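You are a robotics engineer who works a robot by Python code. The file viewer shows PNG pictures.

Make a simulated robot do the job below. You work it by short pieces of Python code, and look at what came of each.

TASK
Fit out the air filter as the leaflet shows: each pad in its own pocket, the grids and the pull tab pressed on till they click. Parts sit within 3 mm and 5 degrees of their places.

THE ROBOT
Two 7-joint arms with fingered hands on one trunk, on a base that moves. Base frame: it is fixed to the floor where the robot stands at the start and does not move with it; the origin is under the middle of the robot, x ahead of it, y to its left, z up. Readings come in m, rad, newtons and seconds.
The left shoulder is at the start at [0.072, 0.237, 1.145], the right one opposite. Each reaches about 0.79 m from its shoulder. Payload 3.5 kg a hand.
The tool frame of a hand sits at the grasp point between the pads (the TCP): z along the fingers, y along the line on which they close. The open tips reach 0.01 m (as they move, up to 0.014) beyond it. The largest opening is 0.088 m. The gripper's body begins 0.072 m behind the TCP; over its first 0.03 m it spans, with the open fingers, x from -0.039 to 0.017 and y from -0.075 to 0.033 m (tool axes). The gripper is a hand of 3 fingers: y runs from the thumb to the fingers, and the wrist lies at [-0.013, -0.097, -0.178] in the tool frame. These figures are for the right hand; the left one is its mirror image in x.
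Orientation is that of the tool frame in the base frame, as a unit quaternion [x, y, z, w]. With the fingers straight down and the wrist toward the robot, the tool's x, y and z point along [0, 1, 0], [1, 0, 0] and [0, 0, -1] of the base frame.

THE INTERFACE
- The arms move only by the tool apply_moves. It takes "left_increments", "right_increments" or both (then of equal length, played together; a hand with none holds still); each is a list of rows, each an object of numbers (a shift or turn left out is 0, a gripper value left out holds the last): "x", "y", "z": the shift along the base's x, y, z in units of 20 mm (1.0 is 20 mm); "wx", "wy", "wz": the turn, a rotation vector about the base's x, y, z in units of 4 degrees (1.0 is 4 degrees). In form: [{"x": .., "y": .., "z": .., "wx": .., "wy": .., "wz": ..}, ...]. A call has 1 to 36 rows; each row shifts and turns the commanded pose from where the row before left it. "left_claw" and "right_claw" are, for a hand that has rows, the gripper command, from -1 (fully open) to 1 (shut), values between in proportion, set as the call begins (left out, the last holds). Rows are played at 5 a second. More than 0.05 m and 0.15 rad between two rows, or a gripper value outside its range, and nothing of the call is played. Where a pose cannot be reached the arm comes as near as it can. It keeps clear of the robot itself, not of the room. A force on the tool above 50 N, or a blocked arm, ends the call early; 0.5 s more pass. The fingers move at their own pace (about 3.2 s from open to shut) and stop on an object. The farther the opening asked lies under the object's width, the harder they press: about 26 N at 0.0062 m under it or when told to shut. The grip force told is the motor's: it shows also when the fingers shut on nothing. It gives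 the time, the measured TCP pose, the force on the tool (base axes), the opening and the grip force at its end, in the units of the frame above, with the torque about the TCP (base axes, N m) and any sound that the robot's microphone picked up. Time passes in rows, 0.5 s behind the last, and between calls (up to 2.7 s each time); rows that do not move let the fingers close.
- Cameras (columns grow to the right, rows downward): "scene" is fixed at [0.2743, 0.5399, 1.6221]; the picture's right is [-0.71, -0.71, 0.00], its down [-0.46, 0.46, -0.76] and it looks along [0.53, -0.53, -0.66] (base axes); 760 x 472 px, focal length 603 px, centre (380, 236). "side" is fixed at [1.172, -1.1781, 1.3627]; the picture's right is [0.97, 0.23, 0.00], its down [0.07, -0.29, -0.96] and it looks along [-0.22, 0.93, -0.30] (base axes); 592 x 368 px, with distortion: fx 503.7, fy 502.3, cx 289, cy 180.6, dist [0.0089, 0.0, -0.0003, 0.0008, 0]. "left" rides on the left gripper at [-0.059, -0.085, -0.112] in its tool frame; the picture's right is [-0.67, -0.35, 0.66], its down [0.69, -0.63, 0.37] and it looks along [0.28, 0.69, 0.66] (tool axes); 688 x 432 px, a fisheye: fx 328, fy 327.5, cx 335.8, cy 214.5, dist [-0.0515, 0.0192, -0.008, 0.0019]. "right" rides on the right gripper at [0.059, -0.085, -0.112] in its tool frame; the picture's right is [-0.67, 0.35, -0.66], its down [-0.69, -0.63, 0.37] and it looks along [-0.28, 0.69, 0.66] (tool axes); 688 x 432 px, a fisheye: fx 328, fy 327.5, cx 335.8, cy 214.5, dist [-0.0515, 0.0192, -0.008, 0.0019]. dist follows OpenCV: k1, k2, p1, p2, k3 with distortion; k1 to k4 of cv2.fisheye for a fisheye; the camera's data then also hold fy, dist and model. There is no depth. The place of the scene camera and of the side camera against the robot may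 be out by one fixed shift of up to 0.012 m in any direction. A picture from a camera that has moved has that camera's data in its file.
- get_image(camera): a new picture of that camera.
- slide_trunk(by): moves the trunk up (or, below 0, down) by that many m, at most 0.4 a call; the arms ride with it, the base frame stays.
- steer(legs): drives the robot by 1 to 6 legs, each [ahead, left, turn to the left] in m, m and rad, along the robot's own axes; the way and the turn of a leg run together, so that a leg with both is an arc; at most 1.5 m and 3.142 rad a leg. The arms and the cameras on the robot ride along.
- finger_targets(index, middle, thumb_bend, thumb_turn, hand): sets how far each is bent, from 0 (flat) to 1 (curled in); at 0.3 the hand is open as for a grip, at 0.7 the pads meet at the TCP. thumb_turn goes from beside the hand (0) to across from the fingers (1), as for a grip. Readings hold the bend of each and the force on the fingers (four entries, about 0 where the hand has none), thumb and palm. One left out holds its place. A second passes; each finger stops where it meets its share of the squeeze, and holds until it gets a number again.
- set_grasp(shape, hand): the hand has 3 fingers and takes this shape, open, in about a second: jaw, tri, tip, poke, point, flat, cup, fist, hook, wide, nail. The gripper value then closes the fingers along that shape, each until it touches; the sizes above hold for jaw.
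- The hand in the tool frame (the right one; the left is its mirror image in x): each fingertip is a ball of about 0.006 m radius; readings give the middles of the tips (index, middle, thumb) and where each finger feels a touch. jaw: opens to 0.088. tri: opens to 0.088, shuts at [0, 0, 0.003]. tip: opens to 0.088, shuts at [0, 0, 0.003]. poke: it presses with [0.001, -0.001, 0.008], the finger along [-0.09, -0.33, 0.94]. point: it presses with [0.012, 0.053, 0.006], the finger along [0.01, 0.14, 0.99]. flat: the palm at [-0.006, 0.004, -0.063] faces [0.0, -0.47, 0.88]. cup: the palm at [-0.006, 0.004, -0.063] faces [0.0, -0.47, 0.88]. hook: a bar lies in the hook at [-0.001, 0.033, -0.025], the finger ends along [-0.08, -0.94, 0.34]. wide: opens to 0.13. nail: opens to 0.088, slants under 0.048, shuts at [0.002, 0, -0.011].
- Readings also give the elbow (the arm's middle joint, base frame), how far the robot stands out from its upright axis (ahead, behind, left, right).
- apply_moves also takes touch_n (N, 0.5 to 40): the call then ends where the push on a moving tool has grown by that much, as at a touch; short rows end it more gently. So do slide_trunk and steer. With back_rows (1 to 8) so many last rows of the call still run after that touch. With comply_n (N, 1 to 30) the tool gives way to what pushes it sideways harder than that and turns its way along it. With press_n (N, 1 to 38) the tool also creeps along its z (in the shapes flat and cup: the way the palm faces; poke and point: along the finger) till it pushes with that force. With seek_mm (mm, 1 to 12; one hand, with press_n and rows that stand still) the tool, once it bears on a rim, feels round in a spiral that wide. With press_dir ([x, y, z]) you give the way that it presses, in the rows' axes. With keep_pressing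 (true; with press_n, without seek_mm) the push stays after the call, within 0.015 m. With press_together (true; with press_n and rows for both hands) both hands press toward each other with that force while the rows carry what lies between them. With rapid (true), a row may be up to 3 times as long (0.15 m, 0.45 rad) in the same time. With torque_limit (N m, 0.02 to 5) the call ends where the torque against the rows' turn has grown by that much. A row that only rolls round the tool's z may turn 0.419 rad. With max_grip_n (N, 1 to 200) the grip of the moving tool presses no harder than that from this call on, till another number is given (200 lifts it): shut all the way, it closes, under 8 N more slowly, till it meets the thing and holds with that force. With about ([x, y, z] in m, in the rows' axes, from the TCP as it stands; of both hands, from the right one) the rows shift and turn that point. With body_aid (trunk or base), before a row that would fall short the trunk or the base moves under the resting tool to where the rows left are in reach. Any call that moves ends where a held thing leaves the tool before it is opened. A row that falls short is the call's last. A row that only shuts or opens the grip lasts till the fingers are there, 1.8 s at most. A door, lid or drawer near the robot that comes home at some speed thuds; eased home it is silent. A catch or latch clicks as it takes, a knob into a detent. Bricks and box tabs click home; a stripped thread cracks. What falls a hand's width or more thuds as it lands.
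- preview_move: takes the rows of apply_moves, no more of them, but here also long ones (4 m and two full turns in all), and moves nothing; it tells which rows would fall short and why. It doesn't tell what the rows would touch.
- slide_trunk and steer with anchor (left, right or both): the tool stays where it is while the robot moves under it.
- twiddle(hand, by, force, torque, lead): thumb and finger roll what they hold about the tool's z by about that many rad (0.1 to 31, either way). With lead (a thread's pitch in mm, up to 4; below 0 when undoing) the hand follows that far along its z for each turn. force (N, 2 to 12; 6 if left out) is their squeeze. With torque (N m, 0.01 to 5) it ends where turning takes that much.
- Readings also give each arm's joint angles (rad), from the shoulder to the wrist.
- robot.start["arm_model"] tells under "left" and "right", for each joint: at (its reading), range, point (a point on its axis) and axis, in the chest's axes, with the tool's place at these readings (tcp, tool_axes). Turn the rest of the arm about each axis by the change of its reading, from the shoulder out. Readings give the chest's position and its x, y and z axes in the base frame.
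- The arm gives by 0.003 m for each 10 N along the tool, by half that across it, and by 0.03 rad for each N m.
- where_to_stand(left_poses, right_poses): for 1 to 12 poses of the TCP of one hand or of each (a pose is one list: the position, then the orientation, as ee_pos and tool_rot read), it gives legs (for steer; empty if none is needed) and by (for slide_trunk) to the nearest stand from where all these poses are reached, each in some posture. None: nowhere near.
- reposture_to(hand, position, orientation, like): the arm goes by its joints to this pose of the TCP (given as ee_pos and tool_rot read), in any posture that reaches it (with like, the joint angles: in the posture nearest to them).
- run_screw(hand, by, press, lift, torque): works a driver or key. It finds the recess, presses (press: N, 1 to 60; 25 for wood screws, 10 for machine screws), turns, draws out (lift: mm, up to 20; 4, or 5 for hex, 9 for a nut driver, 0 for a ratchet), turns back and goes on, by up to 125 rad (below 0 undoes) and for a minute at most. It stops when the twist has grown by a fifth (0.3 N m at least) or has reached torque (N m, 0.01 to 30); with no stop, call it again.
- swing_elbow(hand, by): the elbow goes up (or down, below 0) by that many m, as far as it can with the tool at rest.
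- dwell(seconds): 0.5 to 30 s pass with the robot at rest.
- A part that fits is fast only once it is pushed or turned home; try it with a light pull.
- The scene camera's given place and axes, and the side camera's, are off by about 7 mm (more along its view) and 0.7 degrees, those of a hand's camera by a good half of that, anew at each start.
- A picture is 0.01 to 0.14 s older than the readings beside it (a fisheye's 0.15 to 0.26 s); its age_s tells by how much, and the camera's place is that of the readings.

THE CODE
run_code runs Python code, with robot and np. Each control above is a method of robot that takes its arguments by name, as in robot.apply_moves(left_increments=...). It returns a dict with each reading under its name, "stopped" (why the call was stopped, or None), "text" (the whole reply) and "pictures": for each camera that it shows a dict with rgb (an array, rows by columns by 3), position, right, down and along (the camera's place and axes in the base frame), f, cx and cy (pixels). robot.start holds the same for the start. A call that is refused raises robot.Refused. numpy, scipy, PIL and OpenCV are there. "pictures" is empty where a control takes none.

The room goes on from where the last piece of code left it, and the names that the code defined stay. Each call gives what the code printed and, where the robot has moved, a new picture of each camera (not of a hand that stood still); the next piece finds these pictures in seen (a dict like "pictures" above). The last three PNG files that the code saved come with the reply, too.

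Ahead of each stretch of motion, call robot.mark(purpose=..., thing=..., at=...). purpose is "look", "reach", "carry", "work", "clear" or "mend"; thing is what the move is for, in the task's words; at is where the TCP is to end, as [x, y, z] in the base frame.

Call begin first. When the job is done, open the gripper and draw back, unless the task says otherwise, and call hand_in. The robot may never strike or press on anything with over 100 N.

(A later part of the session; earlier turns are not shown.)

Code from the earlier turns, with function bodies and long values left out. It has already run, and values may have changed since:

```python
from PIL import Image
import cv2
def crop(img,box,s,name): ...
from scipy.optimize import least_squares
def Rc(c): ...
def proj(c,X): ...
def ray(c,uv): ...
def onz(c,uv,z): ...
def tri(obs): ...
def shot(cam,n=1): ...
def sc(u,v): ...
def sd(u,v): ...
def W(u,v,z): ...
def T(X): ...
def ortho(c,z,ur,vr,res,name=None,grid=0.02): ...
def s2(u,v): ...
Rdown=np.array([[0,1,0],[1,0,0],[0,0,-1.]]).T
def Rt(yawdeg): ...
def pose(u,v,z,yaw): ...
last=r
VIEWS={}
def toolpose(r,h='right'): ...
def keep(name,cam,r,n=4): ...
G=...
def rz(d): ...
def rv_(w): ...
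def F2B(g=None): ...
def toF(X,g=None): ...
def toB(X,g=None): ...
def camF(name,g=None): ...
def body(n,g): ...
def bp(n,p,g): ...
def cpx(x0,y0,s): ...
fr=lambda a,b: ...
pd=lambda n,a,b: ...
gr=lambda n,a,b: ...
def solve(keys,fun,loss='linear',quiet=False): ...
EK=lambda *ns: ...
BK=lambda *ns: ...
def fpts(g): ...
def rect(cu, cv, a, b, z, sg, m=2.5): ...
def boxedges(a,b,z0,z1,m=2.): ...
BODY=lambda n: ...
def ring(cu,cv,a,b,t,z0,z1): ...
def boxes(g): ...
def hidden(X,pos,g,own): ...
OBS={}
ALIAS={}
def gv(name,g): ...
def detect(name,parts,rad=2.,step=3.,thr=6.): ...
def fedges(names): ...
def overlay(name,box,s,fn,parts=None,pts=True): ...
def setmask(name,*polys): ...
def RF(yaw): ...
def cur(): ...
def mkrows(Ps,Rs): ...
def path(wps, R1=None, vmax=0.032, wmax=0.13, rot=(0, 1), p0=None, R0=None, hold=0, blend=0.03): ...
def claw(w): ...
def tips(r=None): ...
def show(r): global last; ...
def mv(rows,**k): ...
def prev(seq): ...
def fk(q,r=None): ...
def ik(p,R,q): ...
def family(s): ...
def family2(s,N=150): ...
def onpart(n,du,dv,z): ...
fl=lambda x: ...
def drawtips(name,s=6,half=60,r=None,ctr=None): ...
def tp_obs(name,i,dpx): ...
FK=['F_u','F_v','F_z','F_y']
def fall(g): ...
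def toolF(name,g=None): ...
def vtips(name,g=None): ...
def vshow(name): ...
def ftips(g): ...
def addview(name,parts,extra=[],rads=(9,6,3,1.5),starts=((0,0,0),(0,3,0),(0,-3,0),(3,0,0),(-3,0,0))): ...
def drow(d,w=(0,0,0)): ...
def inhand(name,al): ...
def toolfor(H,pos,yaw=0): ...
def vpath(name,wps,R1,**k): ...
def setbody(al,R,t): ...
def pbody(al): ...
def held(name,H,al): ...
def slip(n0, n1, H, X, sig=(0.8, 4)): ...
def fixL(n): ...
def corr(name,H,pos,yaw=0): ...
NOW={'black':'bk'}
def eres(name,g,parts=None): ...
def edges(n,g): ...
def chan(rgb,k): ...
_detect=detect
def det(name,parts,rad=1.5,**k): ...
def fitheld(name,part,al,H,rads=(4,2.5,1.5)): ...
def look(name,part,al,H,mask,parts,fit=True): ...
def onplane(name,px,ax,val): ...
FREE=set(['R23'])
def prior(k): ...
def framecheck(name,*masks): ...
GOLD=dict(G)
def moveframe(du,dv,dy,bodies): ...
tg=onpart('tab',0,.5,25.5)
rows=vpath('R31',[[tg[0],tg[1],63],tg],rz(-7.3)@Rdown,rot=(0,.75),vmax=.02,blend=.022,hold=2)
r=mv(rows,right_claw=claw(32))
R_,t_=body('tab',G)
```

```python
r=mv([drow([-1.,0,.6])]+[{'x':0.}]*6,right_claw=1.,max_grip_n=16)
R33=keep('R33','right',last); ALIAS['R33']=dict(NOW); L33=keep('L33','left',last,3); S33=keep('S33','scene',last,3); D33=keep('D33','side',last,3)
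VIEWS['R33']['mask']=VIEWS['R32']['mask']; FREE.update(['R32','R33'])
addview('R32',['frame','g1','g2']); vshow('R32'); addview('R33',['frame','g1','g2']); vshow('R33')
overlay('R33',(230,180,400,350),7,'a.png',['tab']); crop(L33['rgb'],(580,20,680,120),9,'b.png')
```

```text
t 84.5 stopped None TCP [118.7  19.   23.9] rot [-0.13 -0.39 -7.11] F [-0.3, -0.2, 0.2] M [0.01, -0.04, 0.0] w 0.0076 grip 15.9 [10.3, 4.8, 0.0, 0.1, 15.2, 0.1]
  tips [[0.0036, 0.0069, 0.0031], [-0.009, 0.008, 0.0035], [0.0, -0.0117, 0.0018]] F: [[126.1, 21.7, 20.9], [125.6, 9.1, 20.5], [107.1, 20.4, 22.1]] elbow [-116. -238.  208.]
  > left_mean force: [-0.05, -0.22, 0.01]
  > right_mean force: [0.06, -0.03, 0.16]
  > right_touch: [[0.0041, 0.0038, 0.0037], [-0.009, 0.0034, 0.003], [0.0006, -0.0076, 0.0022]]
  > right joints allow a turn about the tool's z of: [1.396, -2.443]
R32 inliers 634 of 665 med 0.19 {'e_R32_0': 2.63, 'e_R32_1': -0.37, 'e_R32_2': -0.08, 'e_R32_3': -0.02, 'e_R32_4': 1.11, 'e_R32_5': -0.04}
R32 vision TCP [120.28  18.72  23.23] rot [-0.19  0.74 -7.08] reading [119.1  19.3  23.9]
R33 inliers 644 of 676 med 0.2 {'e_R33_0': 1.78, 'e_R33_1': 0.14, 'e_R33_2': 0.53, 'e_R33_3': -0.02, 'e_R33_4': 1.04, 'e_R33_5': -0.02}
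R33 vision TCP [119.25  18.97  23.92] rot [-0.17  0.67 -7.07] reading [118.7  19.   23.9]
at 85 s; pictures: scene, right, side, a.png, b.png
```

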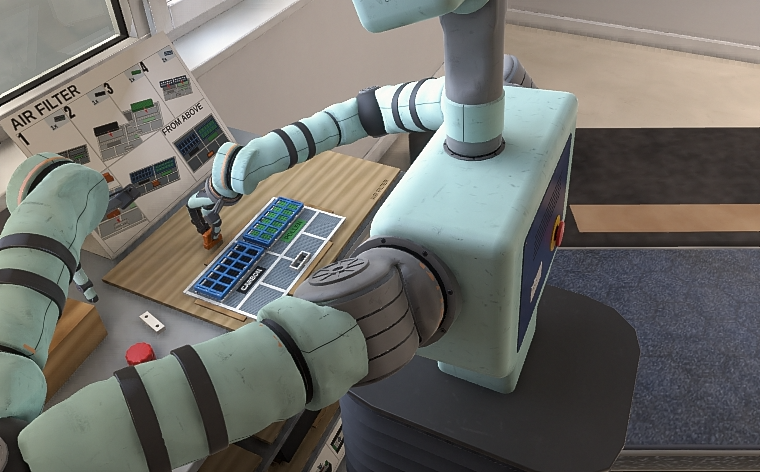

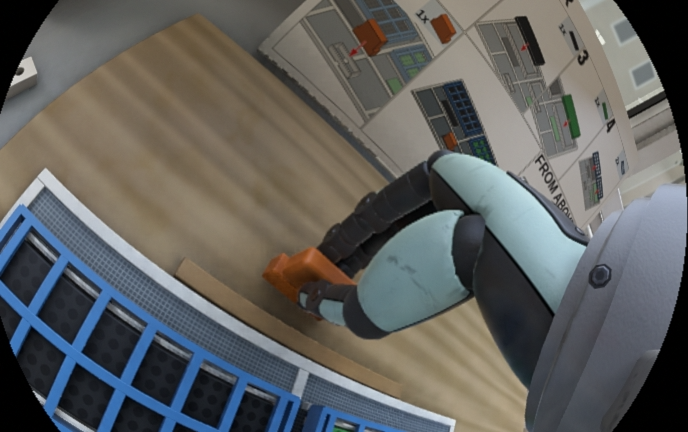

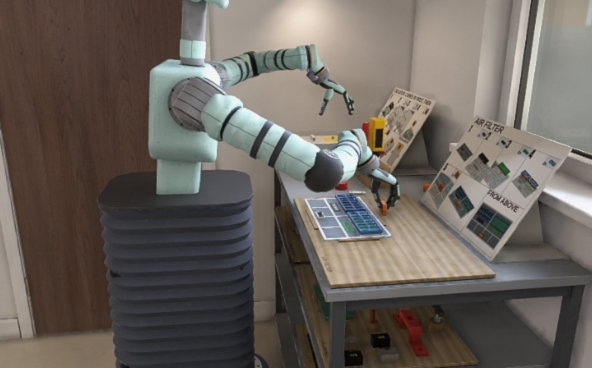

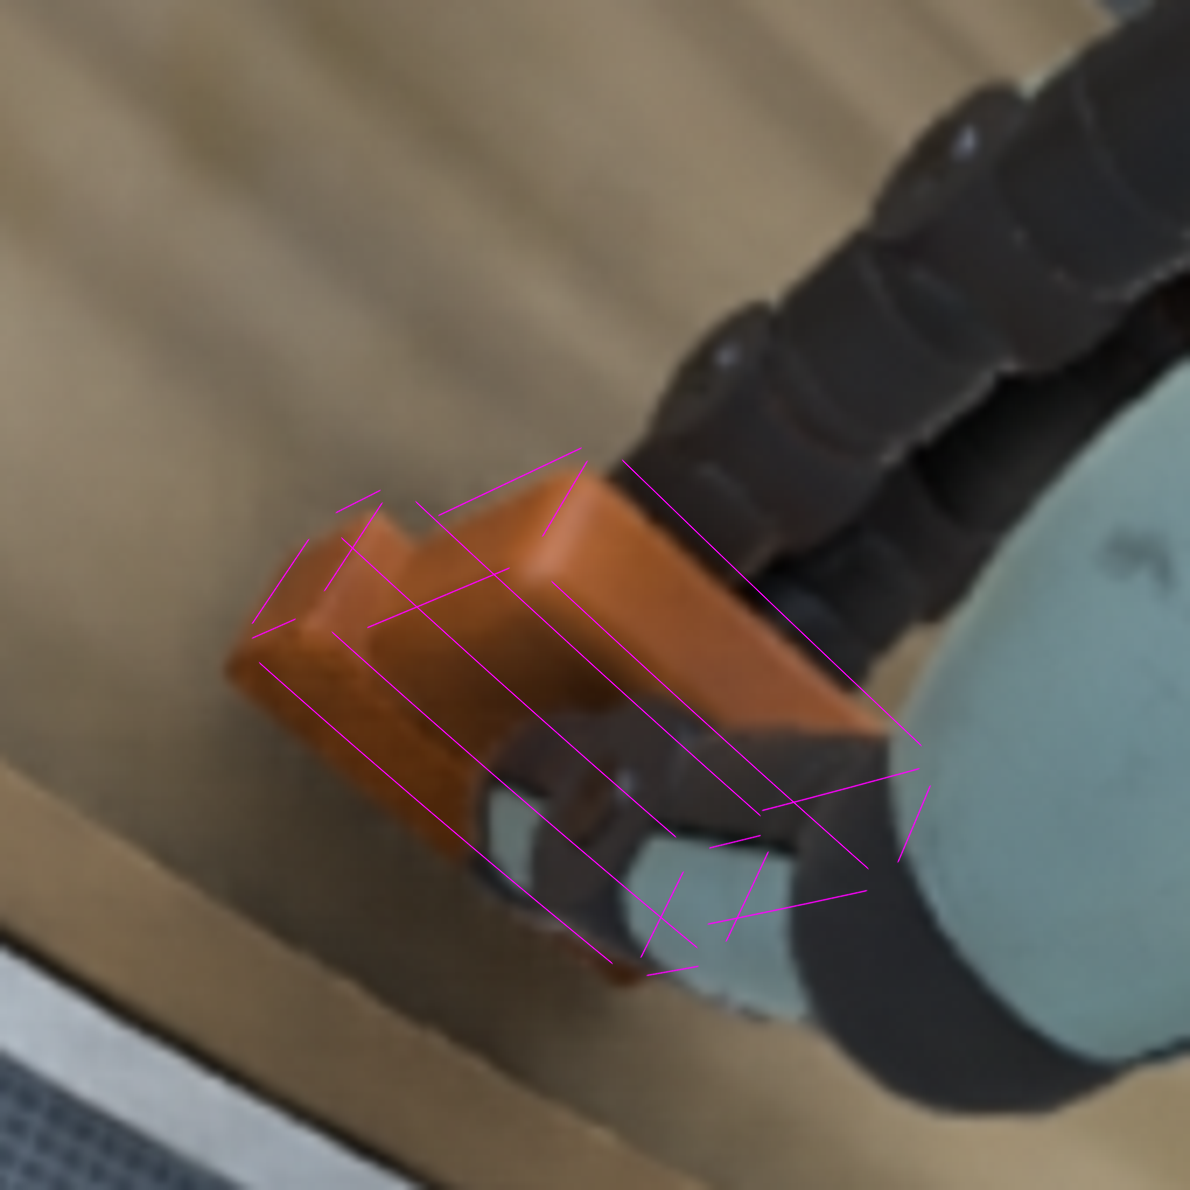

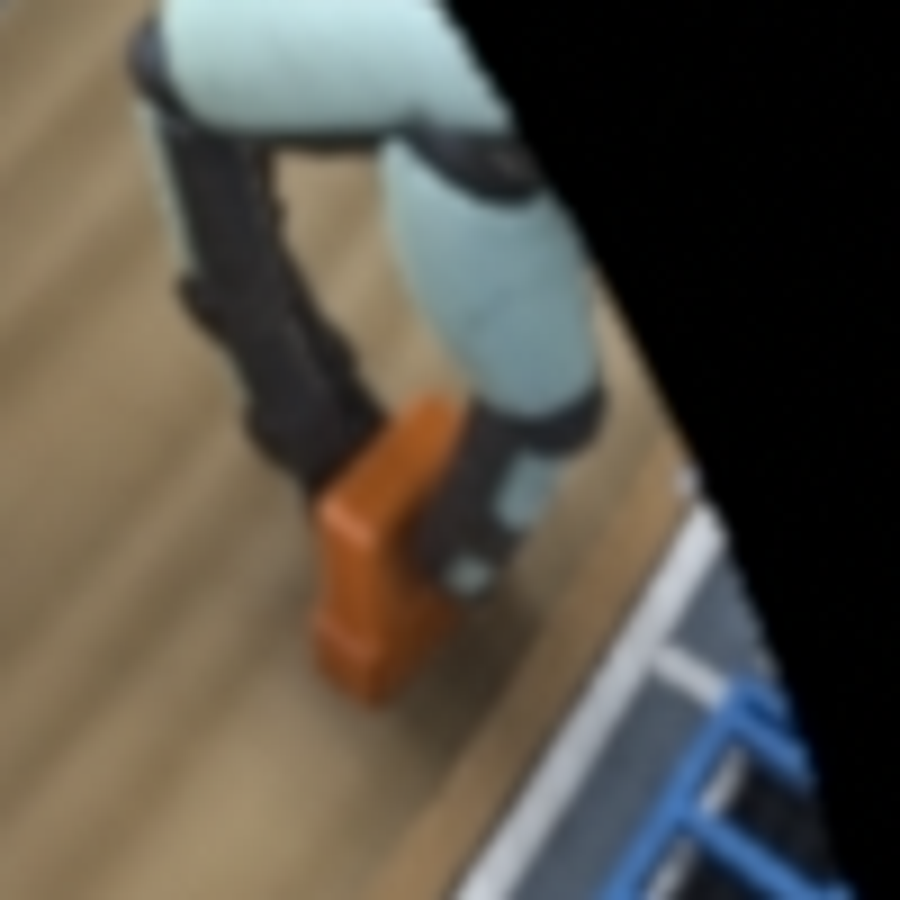

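```python
FREE-= {'R32','R33'}
addview('R32',['frame','g1','g2']); addview('R33',['frame','g1','g2']); vshow('R33')
TP=dict(ta=5.5,tb=17.,th=31.,r1=2.,fa=6.3,fb=20.,fh=10.,r2=1.)
def sdfb(p,c,h,r):
    q=np.abs(p-c)-(np.array(h)-r); return np.linalg.norm(np.maximum(q,0),axis=-1)+np.minimum(q.max(-1),0)-r
def sdf(p,t): return np.minimum(sdfb(p,[0,0,(t['th']+4)/2],[t['ta'],t['tb'],(t['th']-4)/2],t['r1']),sdfb(p,[0,0,t['fh']/2],[t['fa'],t['fb'],t['fh']/2],t['r2']))
def raymin(o,d,R,t,tp):
    o=(o-t)@R; d=d@R; s0=(np.array([0,0,15])-o)@d.T
    s=s0[:,None]+np.linspace(-30,30,61); v=sdf(o+d[:,None]*s[...,None],tp); sb=s[np.arange(len(d)),v.argmin(1)]
    s=sb[:,None]+np.linspace(-1,1,21); return sdf(o+d[:,None]*s[...,None],tp).min(1),s0
def tabpts(name,rad=3.):
    O=OBS.get(name); _detect(name,['tab'],rad,step=1.5); p=OBS[name]['tab'][:,2:4]; OBS[name]=O; return p
GN=dict(G); G.update({k:GOLD[k] for k in FK+BK('tab')}); data=[]
for n in('R2','R3','R4','R12','R15','L1','R1'):
    c=camF(n); data.append((c['position'],ray(c,tabpts(n,2.))))
G.update(GN); ks=list(TP)
def f(x):
    tp=dict(zip(ks,x[3:])); out=[]
    for o,d in data:
        v,s0=raymin(o,d,rz(x[2]),np.array([x[0],x[1],0]),tp); out.append(v/s0*328/.3)
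    return np.r_[np.concatenate(out),(x[3:]-list(TP.values()))*2]
s=least_squares(f,[117.9,18.1,-7.2]+list(TP.values()),loss='soft_l1',diff_step=1e-3); TP=dict(zip(ks,s.x[3:])); print(s.x[:3],{k:round(v,2) for k,v in TP.items()},np.median(np.abs(s.fun))*.3)
def drawtab(name,al,fn,box=(240,200,380,340),s=8,pts=None,sock=False):
    c=camF(name); R,t=body(al,G); k=2; xs=np.arange(box[0],box[2],1/k); ys=np.arange(box[1],box[3],1/k); xx,yy=np.meshgrid(xs,ys)
    v=raymin(c['position'],ray(c,np.stack([xx.ravel()+.5/k-.5,yy.ravel()+.5/k-.5],1)),R,t,TP)[0].reshape(xx.shape)
    im=np.array(Image.fromarray(c['rgb']).crop(box).resize(((box[2]-box[0])*s,(box[3]-box[1])*s),Image.BICUBIC)); im=(255*(im/255.)**.75).astype(np.uint8)
    m=(cv2.resize(v,im.shape[1::-1],interpolation=cv2.INTER_LINEAR)<0).astype(np.uint8); im[(m-cv2.erode(m,np.ones((3,3))))>0]=(0,255,255)
    tf=lambda q:np.int32(np.round((q-box[:2]+.5)*s-.5))
    if pts is not None:
        for q in tf(pts): cv2.circle(im,(int(q[0]),int(q[1])),2,(255,255,0),-1)
    if sock:
        for e in edges('sock',G): cv2.polylines(im,[tf(proj(c,np.linspace(e[0],e[1],10)))],False,(255,0,0),1,cv2.LINE_AA)
    Image.fromarray(im).save(fn)
TMASK=[(293,300),(295,286),(308,278),(350,279),(352,270),(688,145),(688,432),(330,340)]
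def fittab(name,al,sig,rads=(5,2.5)):
    m0=VIEWS[name]['mask']; setmask(name,TMASK); kk=[al+'_'+k for k in('u','v','z','y','rx','ry')]; x0=np.array([G.get(k,0.) for k in kk]); c=camF(name)
    for rad in rads:
        p=tabpts(name,rad); d=ray(c,p)
        def f(x):
            x=x-100; R,t=body(al,dict(zip(kk,x+x0))); v,s0=raymin(c['position'],d,R,t,TP); v=v/s0*328/.3
            return np.r_[.5*np.sign(v)*np.sqrt(2*np.log1p(v*v/2)),x/np.array(sig)]
        s=least_squares(f,np.array([G.get(k,0.) for k in kk])-x0+100,diff_step=1e-4); G.update(zip(kk,fl(s.x-100+x0)))
    VIEWS[name]['mask']=m0; pbody(al); print('   sd',np.sqrt(np.diag(np.linalg.inv(s.jac.T@s.jac))).round(2),'med',(np.median(np.abs(s.fun))*.6).round(2)); return p
for n,al in(('R32','t32'),('R33','t33')):
    for a in 'uvy': G[al+'_'+a]=G['tab_'+a]
    ALIAS[n]['tab']=al
p=fittab('R33','t33',[3,3,.2,4,1,1]); drawtab('R33','t33','a.png',pts=p)
HT=inhand('R33','t33'); print(HT)
```

```text
R32 inliers 582 of 663 med 0.27 {'e_R32_0': 0.64, 'e_R32_1': -0.47, 'e_R32_2': -0.48, 'e_R32_3': 0.01, 'e_R32_4': 0.18, 'e_R32_5': -0.08}
R33 inliers 597 of 675 med 0.26 {'e_R33_0': -0.05, 'e_R33_1': 0.03, 'e_R33_2': 0.16, 'e_R33_3': 0.02, 'e_R33_4': 0.19, 'e_R33_5': -0.05}
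R33 vision TCP [119.05  18.89  24.59] rot [-0.03 -0.17 -7.1 ] reading [118.7  19.   23.9]
[117.6432  18.0242  -7.2397] {'ta': np.float64(5.98), 'tb': np.float64(16.89), 'th': np.float64(31.23), 'r1': np.float64(2.57), 'fa': np.float64(5.96), 'fb': np.float64(19.9), 'fh': np.float64(10.91), 'r2': np.float64(-0.2)} 0.12742790054456776
t33 {'u': 116.29, 'v': 17.78, 'z': 0.01, 'y': -5.51, 'rx': -0.32, 'ry': 1.34}
   sd [0.14 0.11 0.19 0.4  0.24 0.24] med 0.07
(array([[ 0.0276,  0.9996,  0.0058],
       [ 0.9993, -0.0277,  0.0261],
       [ 0.0263,  0.0051, -0.9996]]), array([-1.4305, -2.6701, 24.5668]))
at 85 s; pictures: a.png
```

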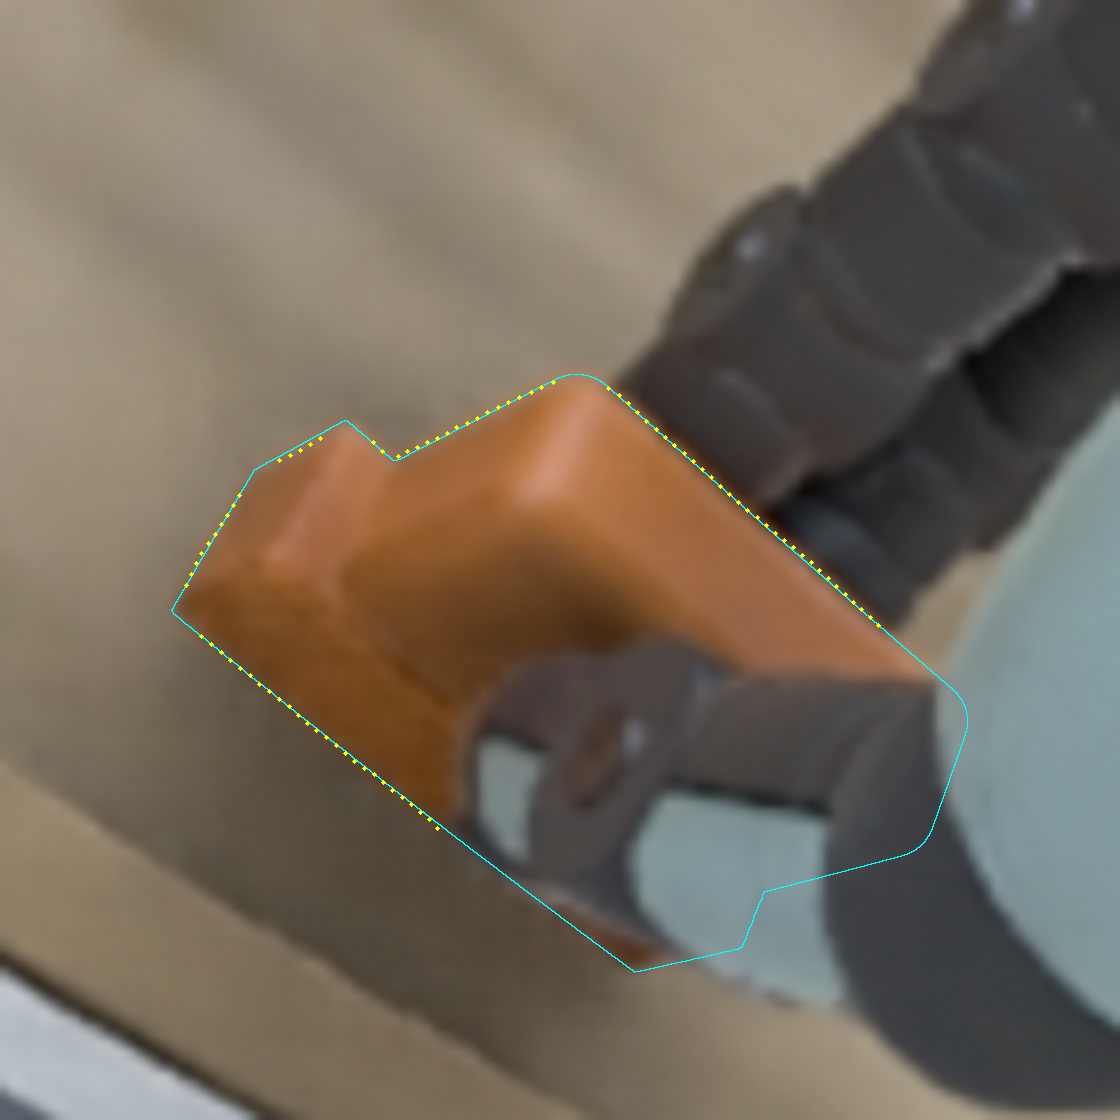

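```python
p1,Rg=toolfor(HT,[G['su']+.6,0,G['hs']+4]); p0=toolF('R33')[0]; print(p1)
Rg=rv_([0,.5,0])@Rg
rows=vpath('R33',[[p0[0],p0[1],62],[p1[0],p1[1],62],p1],Rg,rot=(.12,.86),vmax=.024,blend=.022,hold=2); print(len(rows))
pv_=robot.preview_move(right_increments=rows)['text']; print(pv_)
if 'short' not in pv_:
    robot.mark(purpose='carry',thing='pull tab to its socket',at=fl(toB(p1-[0,0,11])))
    r=mv(rows); print(r['right_joint angles'],r['chest position'])
    look('R34','tab','t34',HT,'R32',['frame','g1','g2'],fit=False)
    p=fittab('R34','t34',[1,1,.3,1,1,1]); drawtab('R34','t34','a.png',box=(220,210,370,360),pts=p,sock=True)
    overlay('R34',(0,0,540,432),2.5,'b.png')
```

```text
[-63.467    1.2317  39.9446]
14
every row is in reach
right fingertips at the last pose, as now bent (base frame): [[0.963, 0.086, 0.89], [0.968, 0.074, 0.89], [0.946, 0.076, 0.891]]
t 87.4 stopped None TCP [-63.1   1.2  41.1] rot [ 0.16 -1.01 -1.77] F [0.3, 0.0, -0.3] M [-0.03, 0.02, 0.01] w 0.0076 grip 16.7 [10.4, 4.8, 0.1, 0.0, 15.1, 0.1]
  tips [[0.0036, 0.0069, 0.0031], [-0.009, 0.008, 0.0035], [0.0, -0.0117, 0.0018]] F: [[-56.0, 4.6, 38.2], [-55.3, -8.1, 37.8], [-74.7, 1.5, 39.1]] elbow [-160. -298.  190.]
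  > left_mean force: [-0.57, -0.3, 0.29]
  > right_mean force: [-0.05, 0.08, -0.25]
  > right_touch: [[0.0041, 0.0033, 0.0023], [-0.0102, 0.0038, 0.0025], [-0.0005, -0.008, 0.0022]]
  > right joints allow a turn about the tool's z of: [0.175, -5.76]
[0.894, 0.78, -1.194, 2.407, 1.133, -2.224, 2.381] [0.5884, 0.0498, 1.1867]
R34 inliers 805 of 809 med 0.14 {'e_R34_0': 0.46, 'e_R34_1': 0.39, 'e_R34_2': -0.2, 'e_R34_3': -0.03, 'e_R34_4': 0.06, 'e_R34_5': -0.01}
R34 vision TCP [-64.64  -0.23  41.66] rot [ 0.27 -1.06 -1.83] reading [-63.1   1.2  41.1]
t34 {'u': -66.9, 'v': -1.47, 'z': 17.04, 'y': -0.25, 'rx': -0.05, 'ry': 0.43}
t34 {'u': -67.01, 'v': -1.36, 'z': 17.07, 'y': -0.42, 'rx': 0.22, 'ry': 0.71}
   sd [0.18 0.14 0.27 0.38 0.24 0.25] med 0.12
at 87 s; pictures: scene, right, side, a.png, b.png
```

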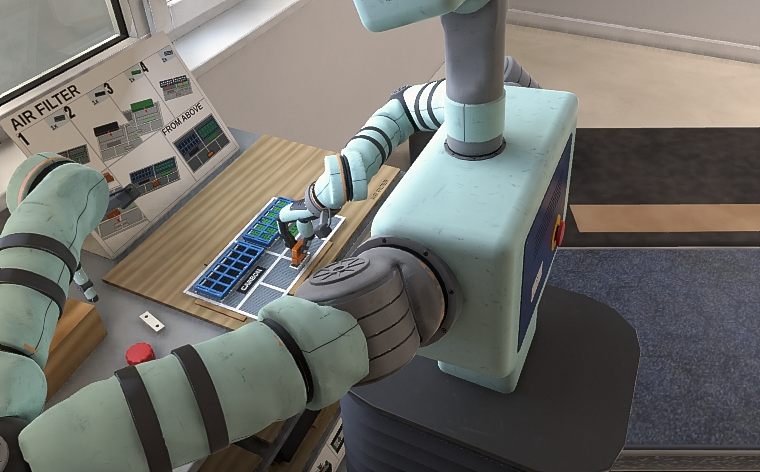

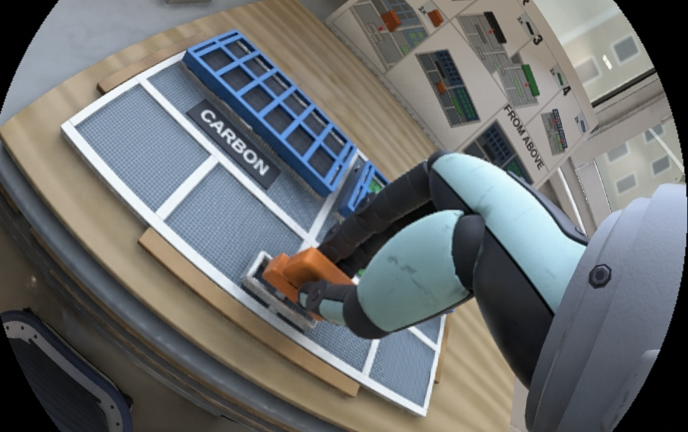

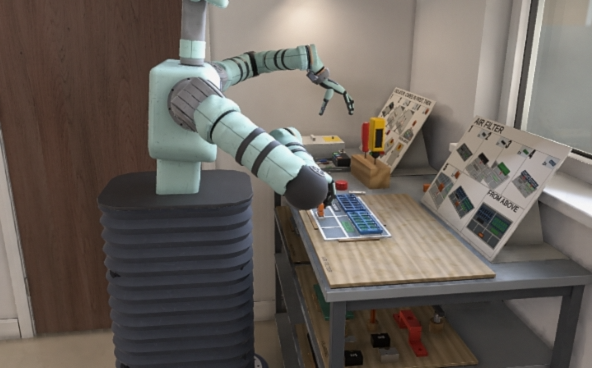

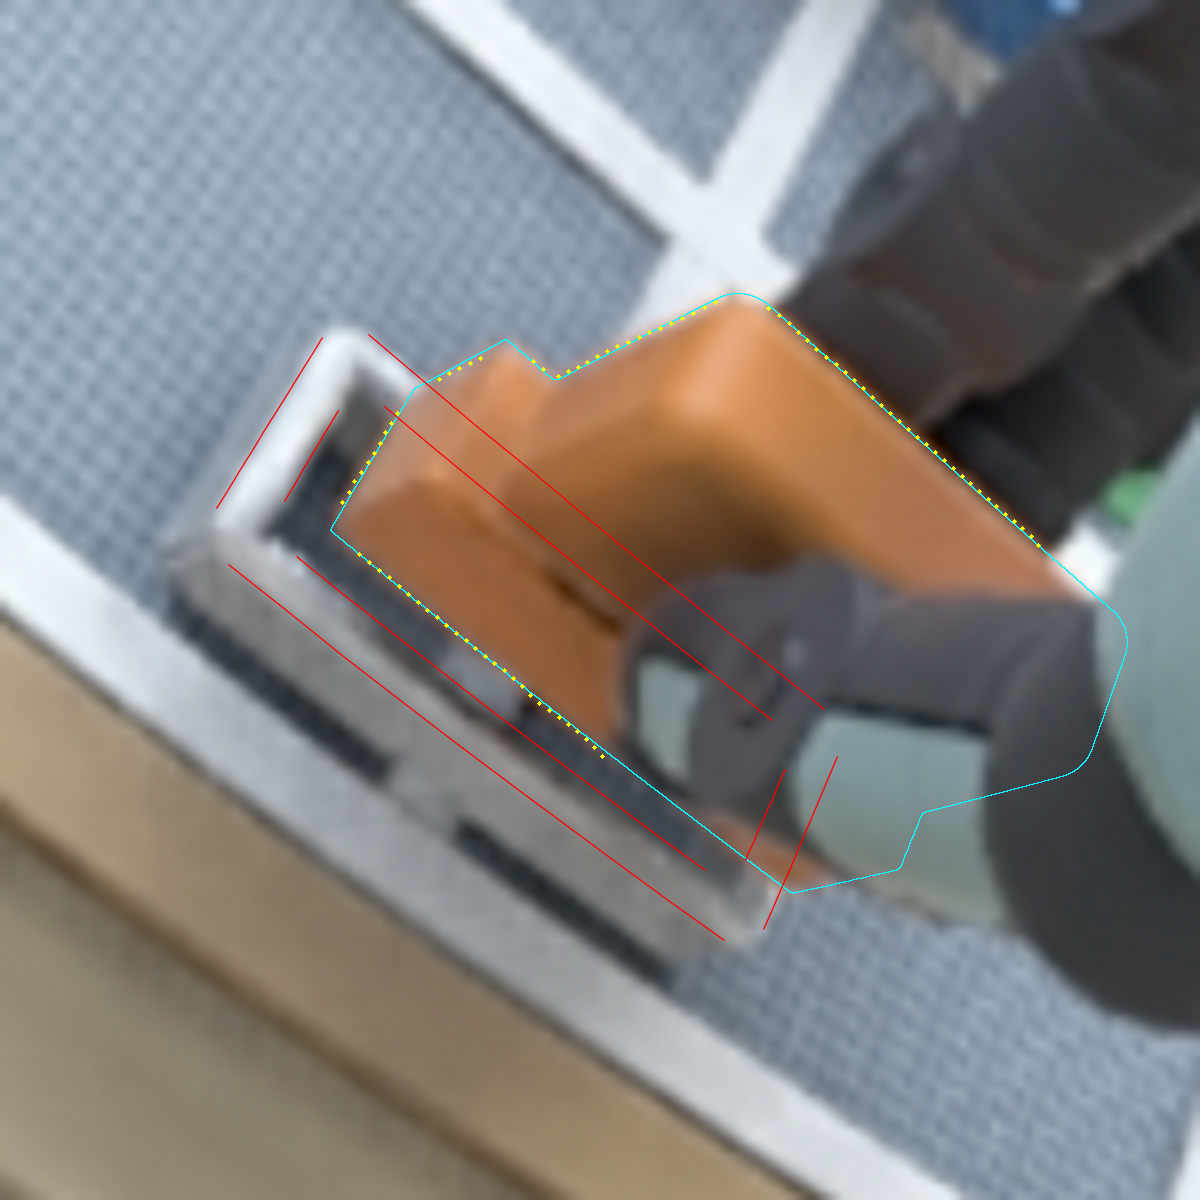

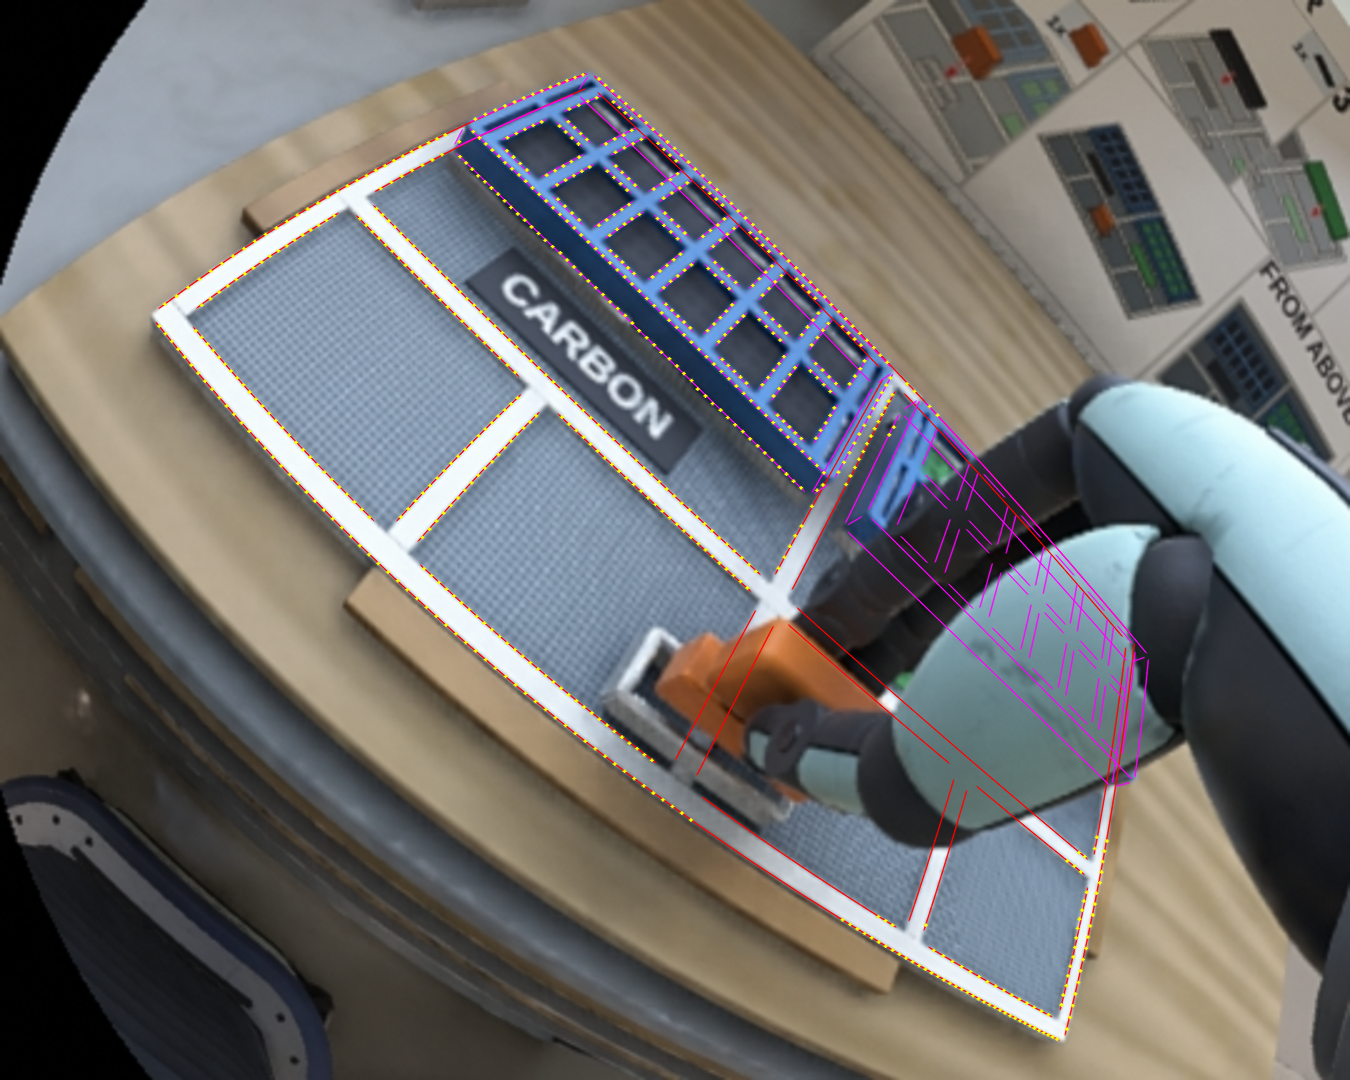

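```python
d=np.array([.6,.95,-4.3]); w=np.array([0,-.3,.3])
rows=[drow([d[0]*.7,d[1]*.7,d[2]*.4],w*.7),drow([d[0]*.3,d[1]*.3,d[2]*.4],w*.3),drow([0,0,d[2]*.2]),{'x':0.}]
r=mv(rows,touch_n=2.5)
look('R35','tab','t35',HT,'R32',['frame','g1','g2'],fit=False)
p=fittab('R35','t35',[1,1,.3,1,1,1]); drawtab('R35','t35','a.png',box=(220,210,370,360),pts=p,sock=True)
```

```text
t 88.4 stopped None TCP [-64.    1.6  37.4] rot [ 0.26 -1.36 -1.55] F [-0.4, 0.6, 0.3] M [0.01, -0.03, 0.02] w 0.0076 grip 15.8 [10.4, 4.6, 0.0, 0.0, 15.1, 0.0]
  tips [[0.0036, 0.0069, 0.0031], [-0.009, 0.008, 0.0035], [0.0, -0.0117, 0.0018]] F: [[-56.9, 5.0, 34.5], [-56.1, -7.6, 34.1], [-75.6, 1.9, 35.4]] elbow [-165. -297.  187.]
  > right_touch: [[0.0041, 0.0042, 0.0027], [-0.0089, 0.0038, 0.0031], [-0.0006, -0.0083, 0.0019]]
  > right joints allow a turn about the tool's z of: [0.349, -5.76]
R35 inliers 816 of 822 med 0.14 {'e_R35_0': 0.15, 'e_R35_1': 0.56, 'e_R35_2': -0.49, 'e_R35_3': -0.01, 'e_R35_4': 0.06, 'e_R35_5': 0.06}
R35 vision TCP [-63.23   1.03  37.07] rot [ 0.38 -1.39 -1.41] reading [-64.    1.6  37.4]
t35 {'u': -65.33, 'v': -0.19, 'z': 12.43, 'y': 0.18, 'rx': 0.05, 'ry': 0.11}
t35 {'u': -65.16, 'v': -0.28, 'z': 12.43, 'y': -0.05, 'rx': -0.01, 'ry': -0.04}
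   sd [0.34 0.21 0.28 0.45 0.46 0.53] med 0.1
at 88 s; pictures: scene, right, side, a.png
```

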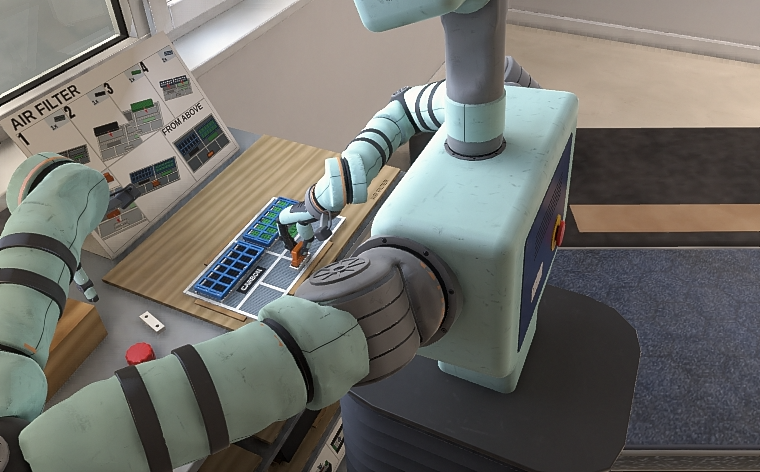

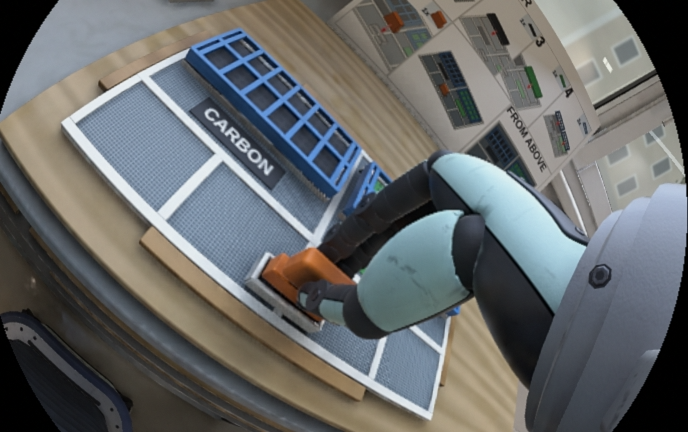

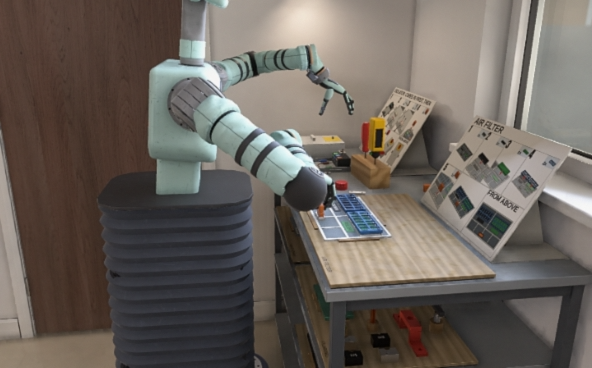

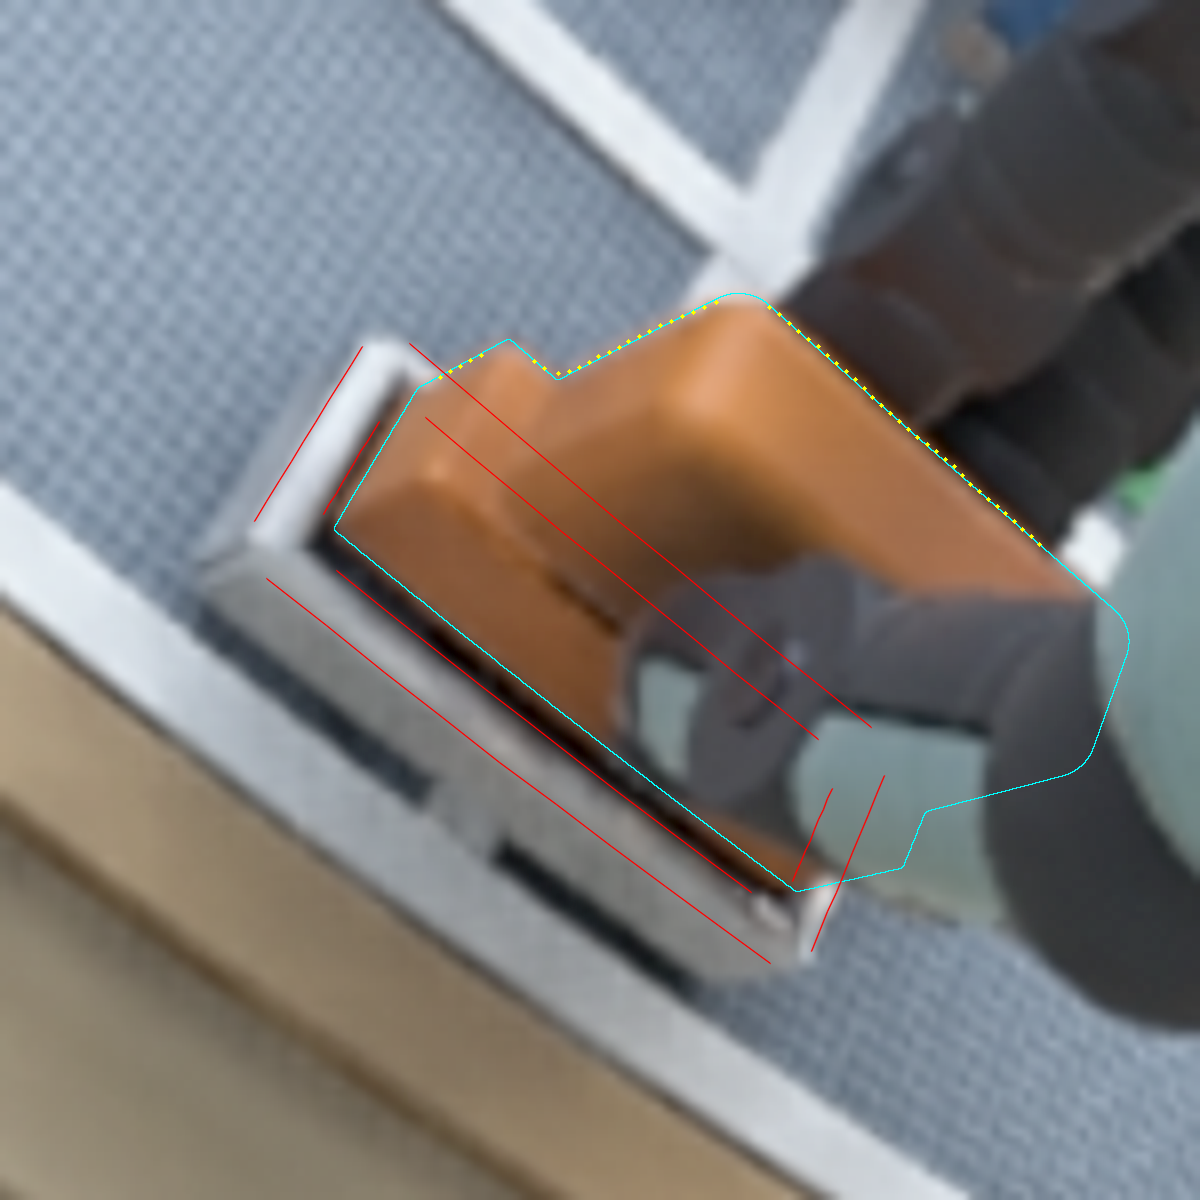

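```python
robot.mark(purpose='work',thing='press the pull tab on till it clicks',at=fl(np.array(last['right_ee_pos'])-[0,0,.008]))
r=mv([drow([-.4,.1,-.3])]+[drow([0,0,-1.])]*11+[{'x':0.}],touch_n=5)
look('R36','tab','t36',HT,'R32',['frame','g1','g2'],fit=False)
p=fittab('R36','t36',[1,1,.5,1,1,1]); drawtab('R36','t36','a.png',box=(220,210,370,360),pts=p,sock=True)
```

```text
t 91.3 stopped stopped in row 12 (right hand): the force on the tool changed by as much as was asked; the commanded pose now lies on the row's line, as far along as the tool got TCP [-62.4   1.5  28.2] rot [ 0.26 -1.36 -1.55] F [0.8, -0.1, 1.1] M [0.05, -0.03, -0.05] w 0.0049 grip 16.2 [11.9, 5.0, 0.0, 0.0, 16.7, 0.0]
  tips [[0.0061, 0.0065, 0.0037], [-0.0099, 0.0079, 0.0027], [0.0015, -0.0122, 0.0019]] F: [[-55.7, 7.4, 24.7], [-54.7, -8.6, 25.7], [-74.5, 3.3, 26.1]] elbow [-166. -298.  182.]
  > right_touch: [[0.0055, 0.0032, 0.0042], [-0.01, 0.0031, 0.0022], [0.0014, -0.0074, 0.0023]]
  > right joints allow a turn about the tool's z of: [0.349, -1.396]
  > heard: snap
  > stopped in row 12 (right hand): the force on the tool changed by as much as was asked; the commanded pose now lies on the row's line, as far along as the tool got
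R36 inliers 825 of 833 med 0.15 {'e_R36_0': 0.79, 'e_R36_1': 0.33, 'e_R36_2': 0.16, 'e_R36_3': -0.04, 'e_R36_4': 0.11, 'e_R36_5': -0.04}
R36 vision TCP [-64.13   0.36  28.92] rot [ 0.35 -1.31 -1.51] reading [-62.4   1.5  28.2]
t36 {'u': -66.28, 'v': -0.87, 'z': 4.29, 'y': 0.08, 'rx': 0.02, 'ry': 0.19}
t36 {'u': -66.28, 'v': 0.04, 'z': 4.22, 'y': -0.06, 'rx': 0.15, 'ry': 0.22}
   sd [0.45 0.28 0.46 0.51 0.5  0.73] med 0.05
at 91 s; pictures: scene, right, side, a.png
```

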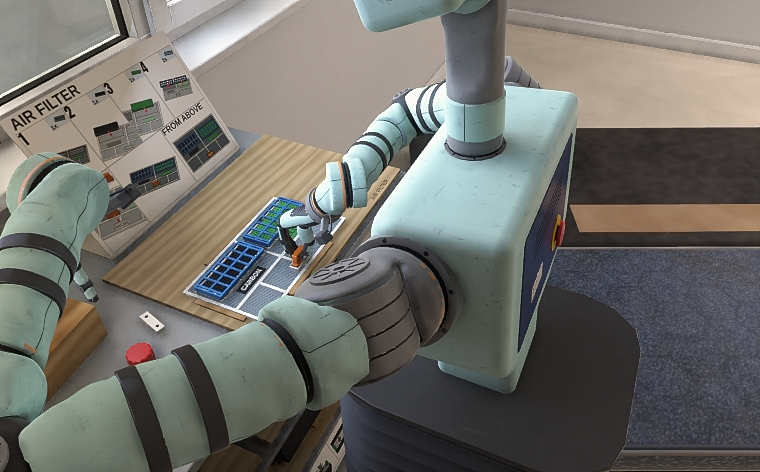

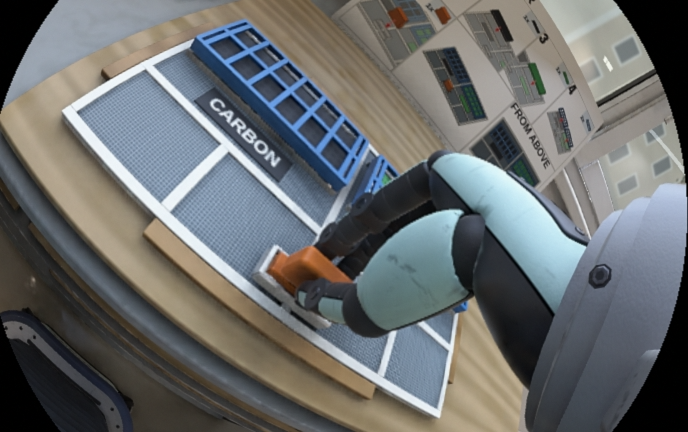

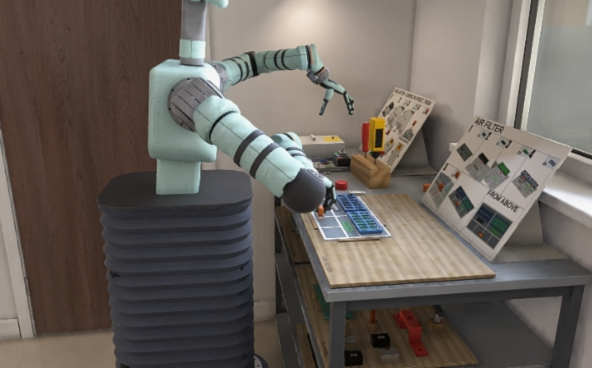

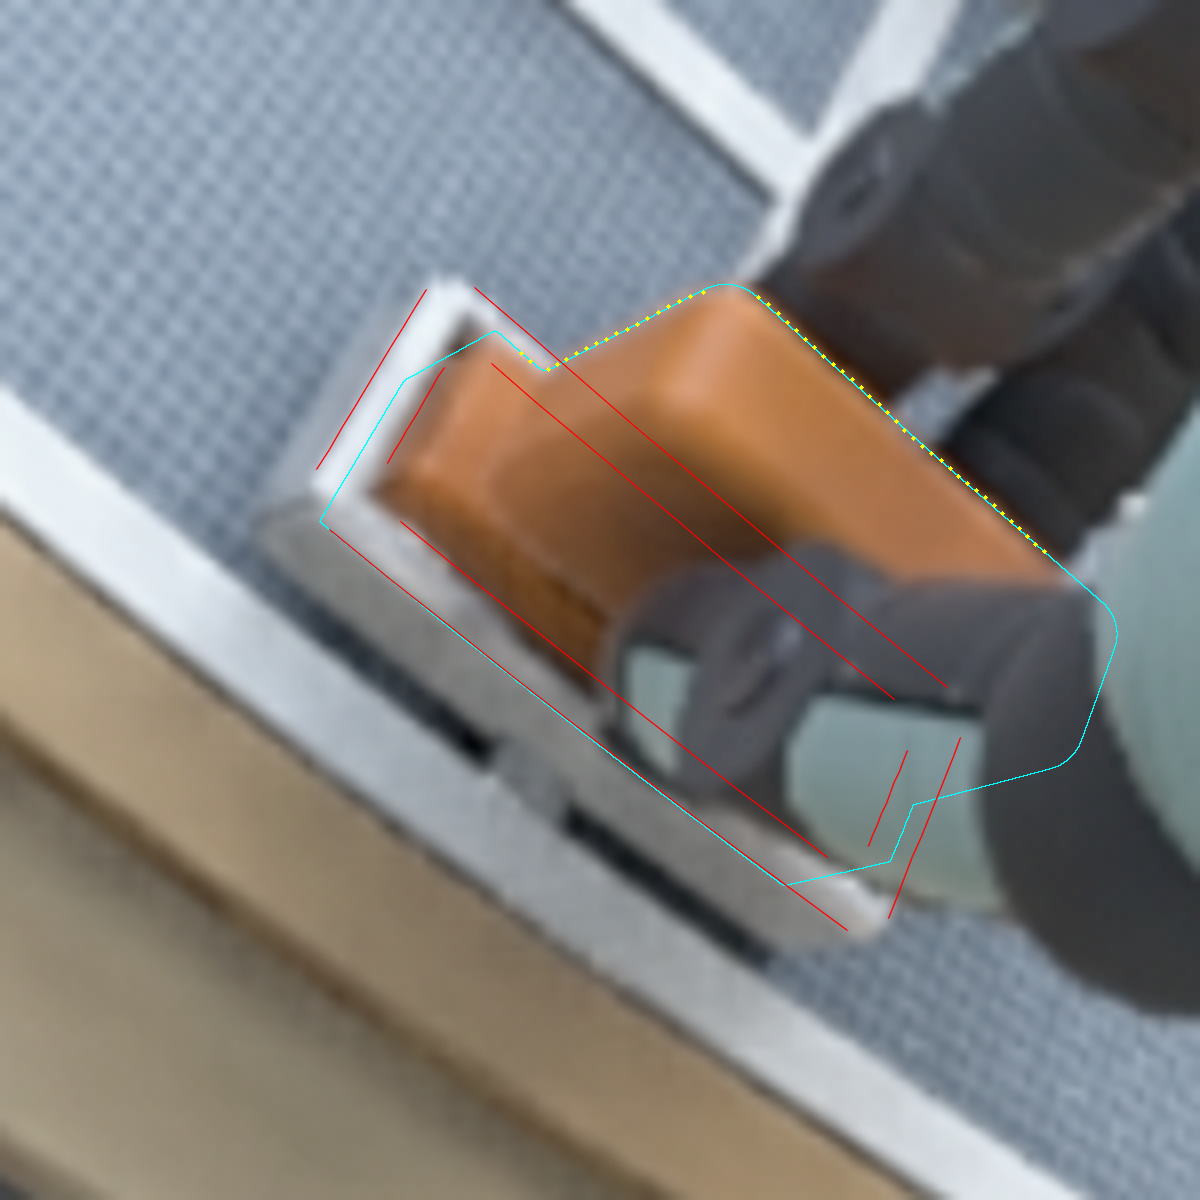

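```python
HT2=inhand('R36','t36')
r=mv([drow([0,0,1.1]),drow([0,0,1.0]),{'x':0.},{'x':0.}])
FREE.add('R37'); look('R37','tab','t37',HT2,'R32',['frame','g1','g2'],fit=False)
p=fittab('R37','t37',[1,1,.5,1,1,1])
```

```text
t 92.1 stopped None TCP [-63.3   1.7  30.9] rot [ 0.26 -1.36 -1.55] F [-1.0, -0.7, 0.0] M [0.05, -0.02, -0.01] w 0.0049 grip 16.0 [11.3, 4.8, 0.0, 0.1, 16.3, 0.1]
  tips [[0.0061, 0.0065, 0.0037], [-0.0099, 0.0079, 0.0027], [0.0015, -0.0122, 0.0019]] F: [[-56.5, 7.6, 27.4], [-55.6, -8.4, 28.4], [-75.4, 3.5, 28.8]] elbow [-166. -298.  186.]
  > left_mean force: [-0.09, 0.06, -0.25]
  > right_mean force: [0.09, 0.1, -0.69]
  > right_touch: [[0.0063, 0.0039, 0.0047], [-0.0105, 0.0043, 0.0029], [0.0013, -0.0082, 0.0021]]
  > right joints allow a turn about the tool's z of: [0.349, -5.76]
R37 inliers 827 of 831 med 0.12 {'e_R37_0': 0.1, 'e_R37_1': -0.85, 'e_R37_2': -1.44, 'e_R37_3': 0.04, 'e_R37_4': -0.25, 'e_R37_5': 0.07}
R37 vision TCP [-64.21   0.31  29.44] rot [ 0.36 -1.73 -1.52] reading [-63.3   1.7  30.9]
t37 {'u': -66.18, 'v': -0.01, 'z': 4.73, 'y': -0.07, 'rx': 0.15, 'ry': -0.21}
t37 {'u': -66.52, 'v': 0.13, 'z': 4.68, 'y': -0.28, 'rx': 0.15, 'ry': 0.09}
   sd [0.46 0.3  0.46 0.56 0.56 0.76] med 0.08
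at 92 s; pictures: scene, side
```

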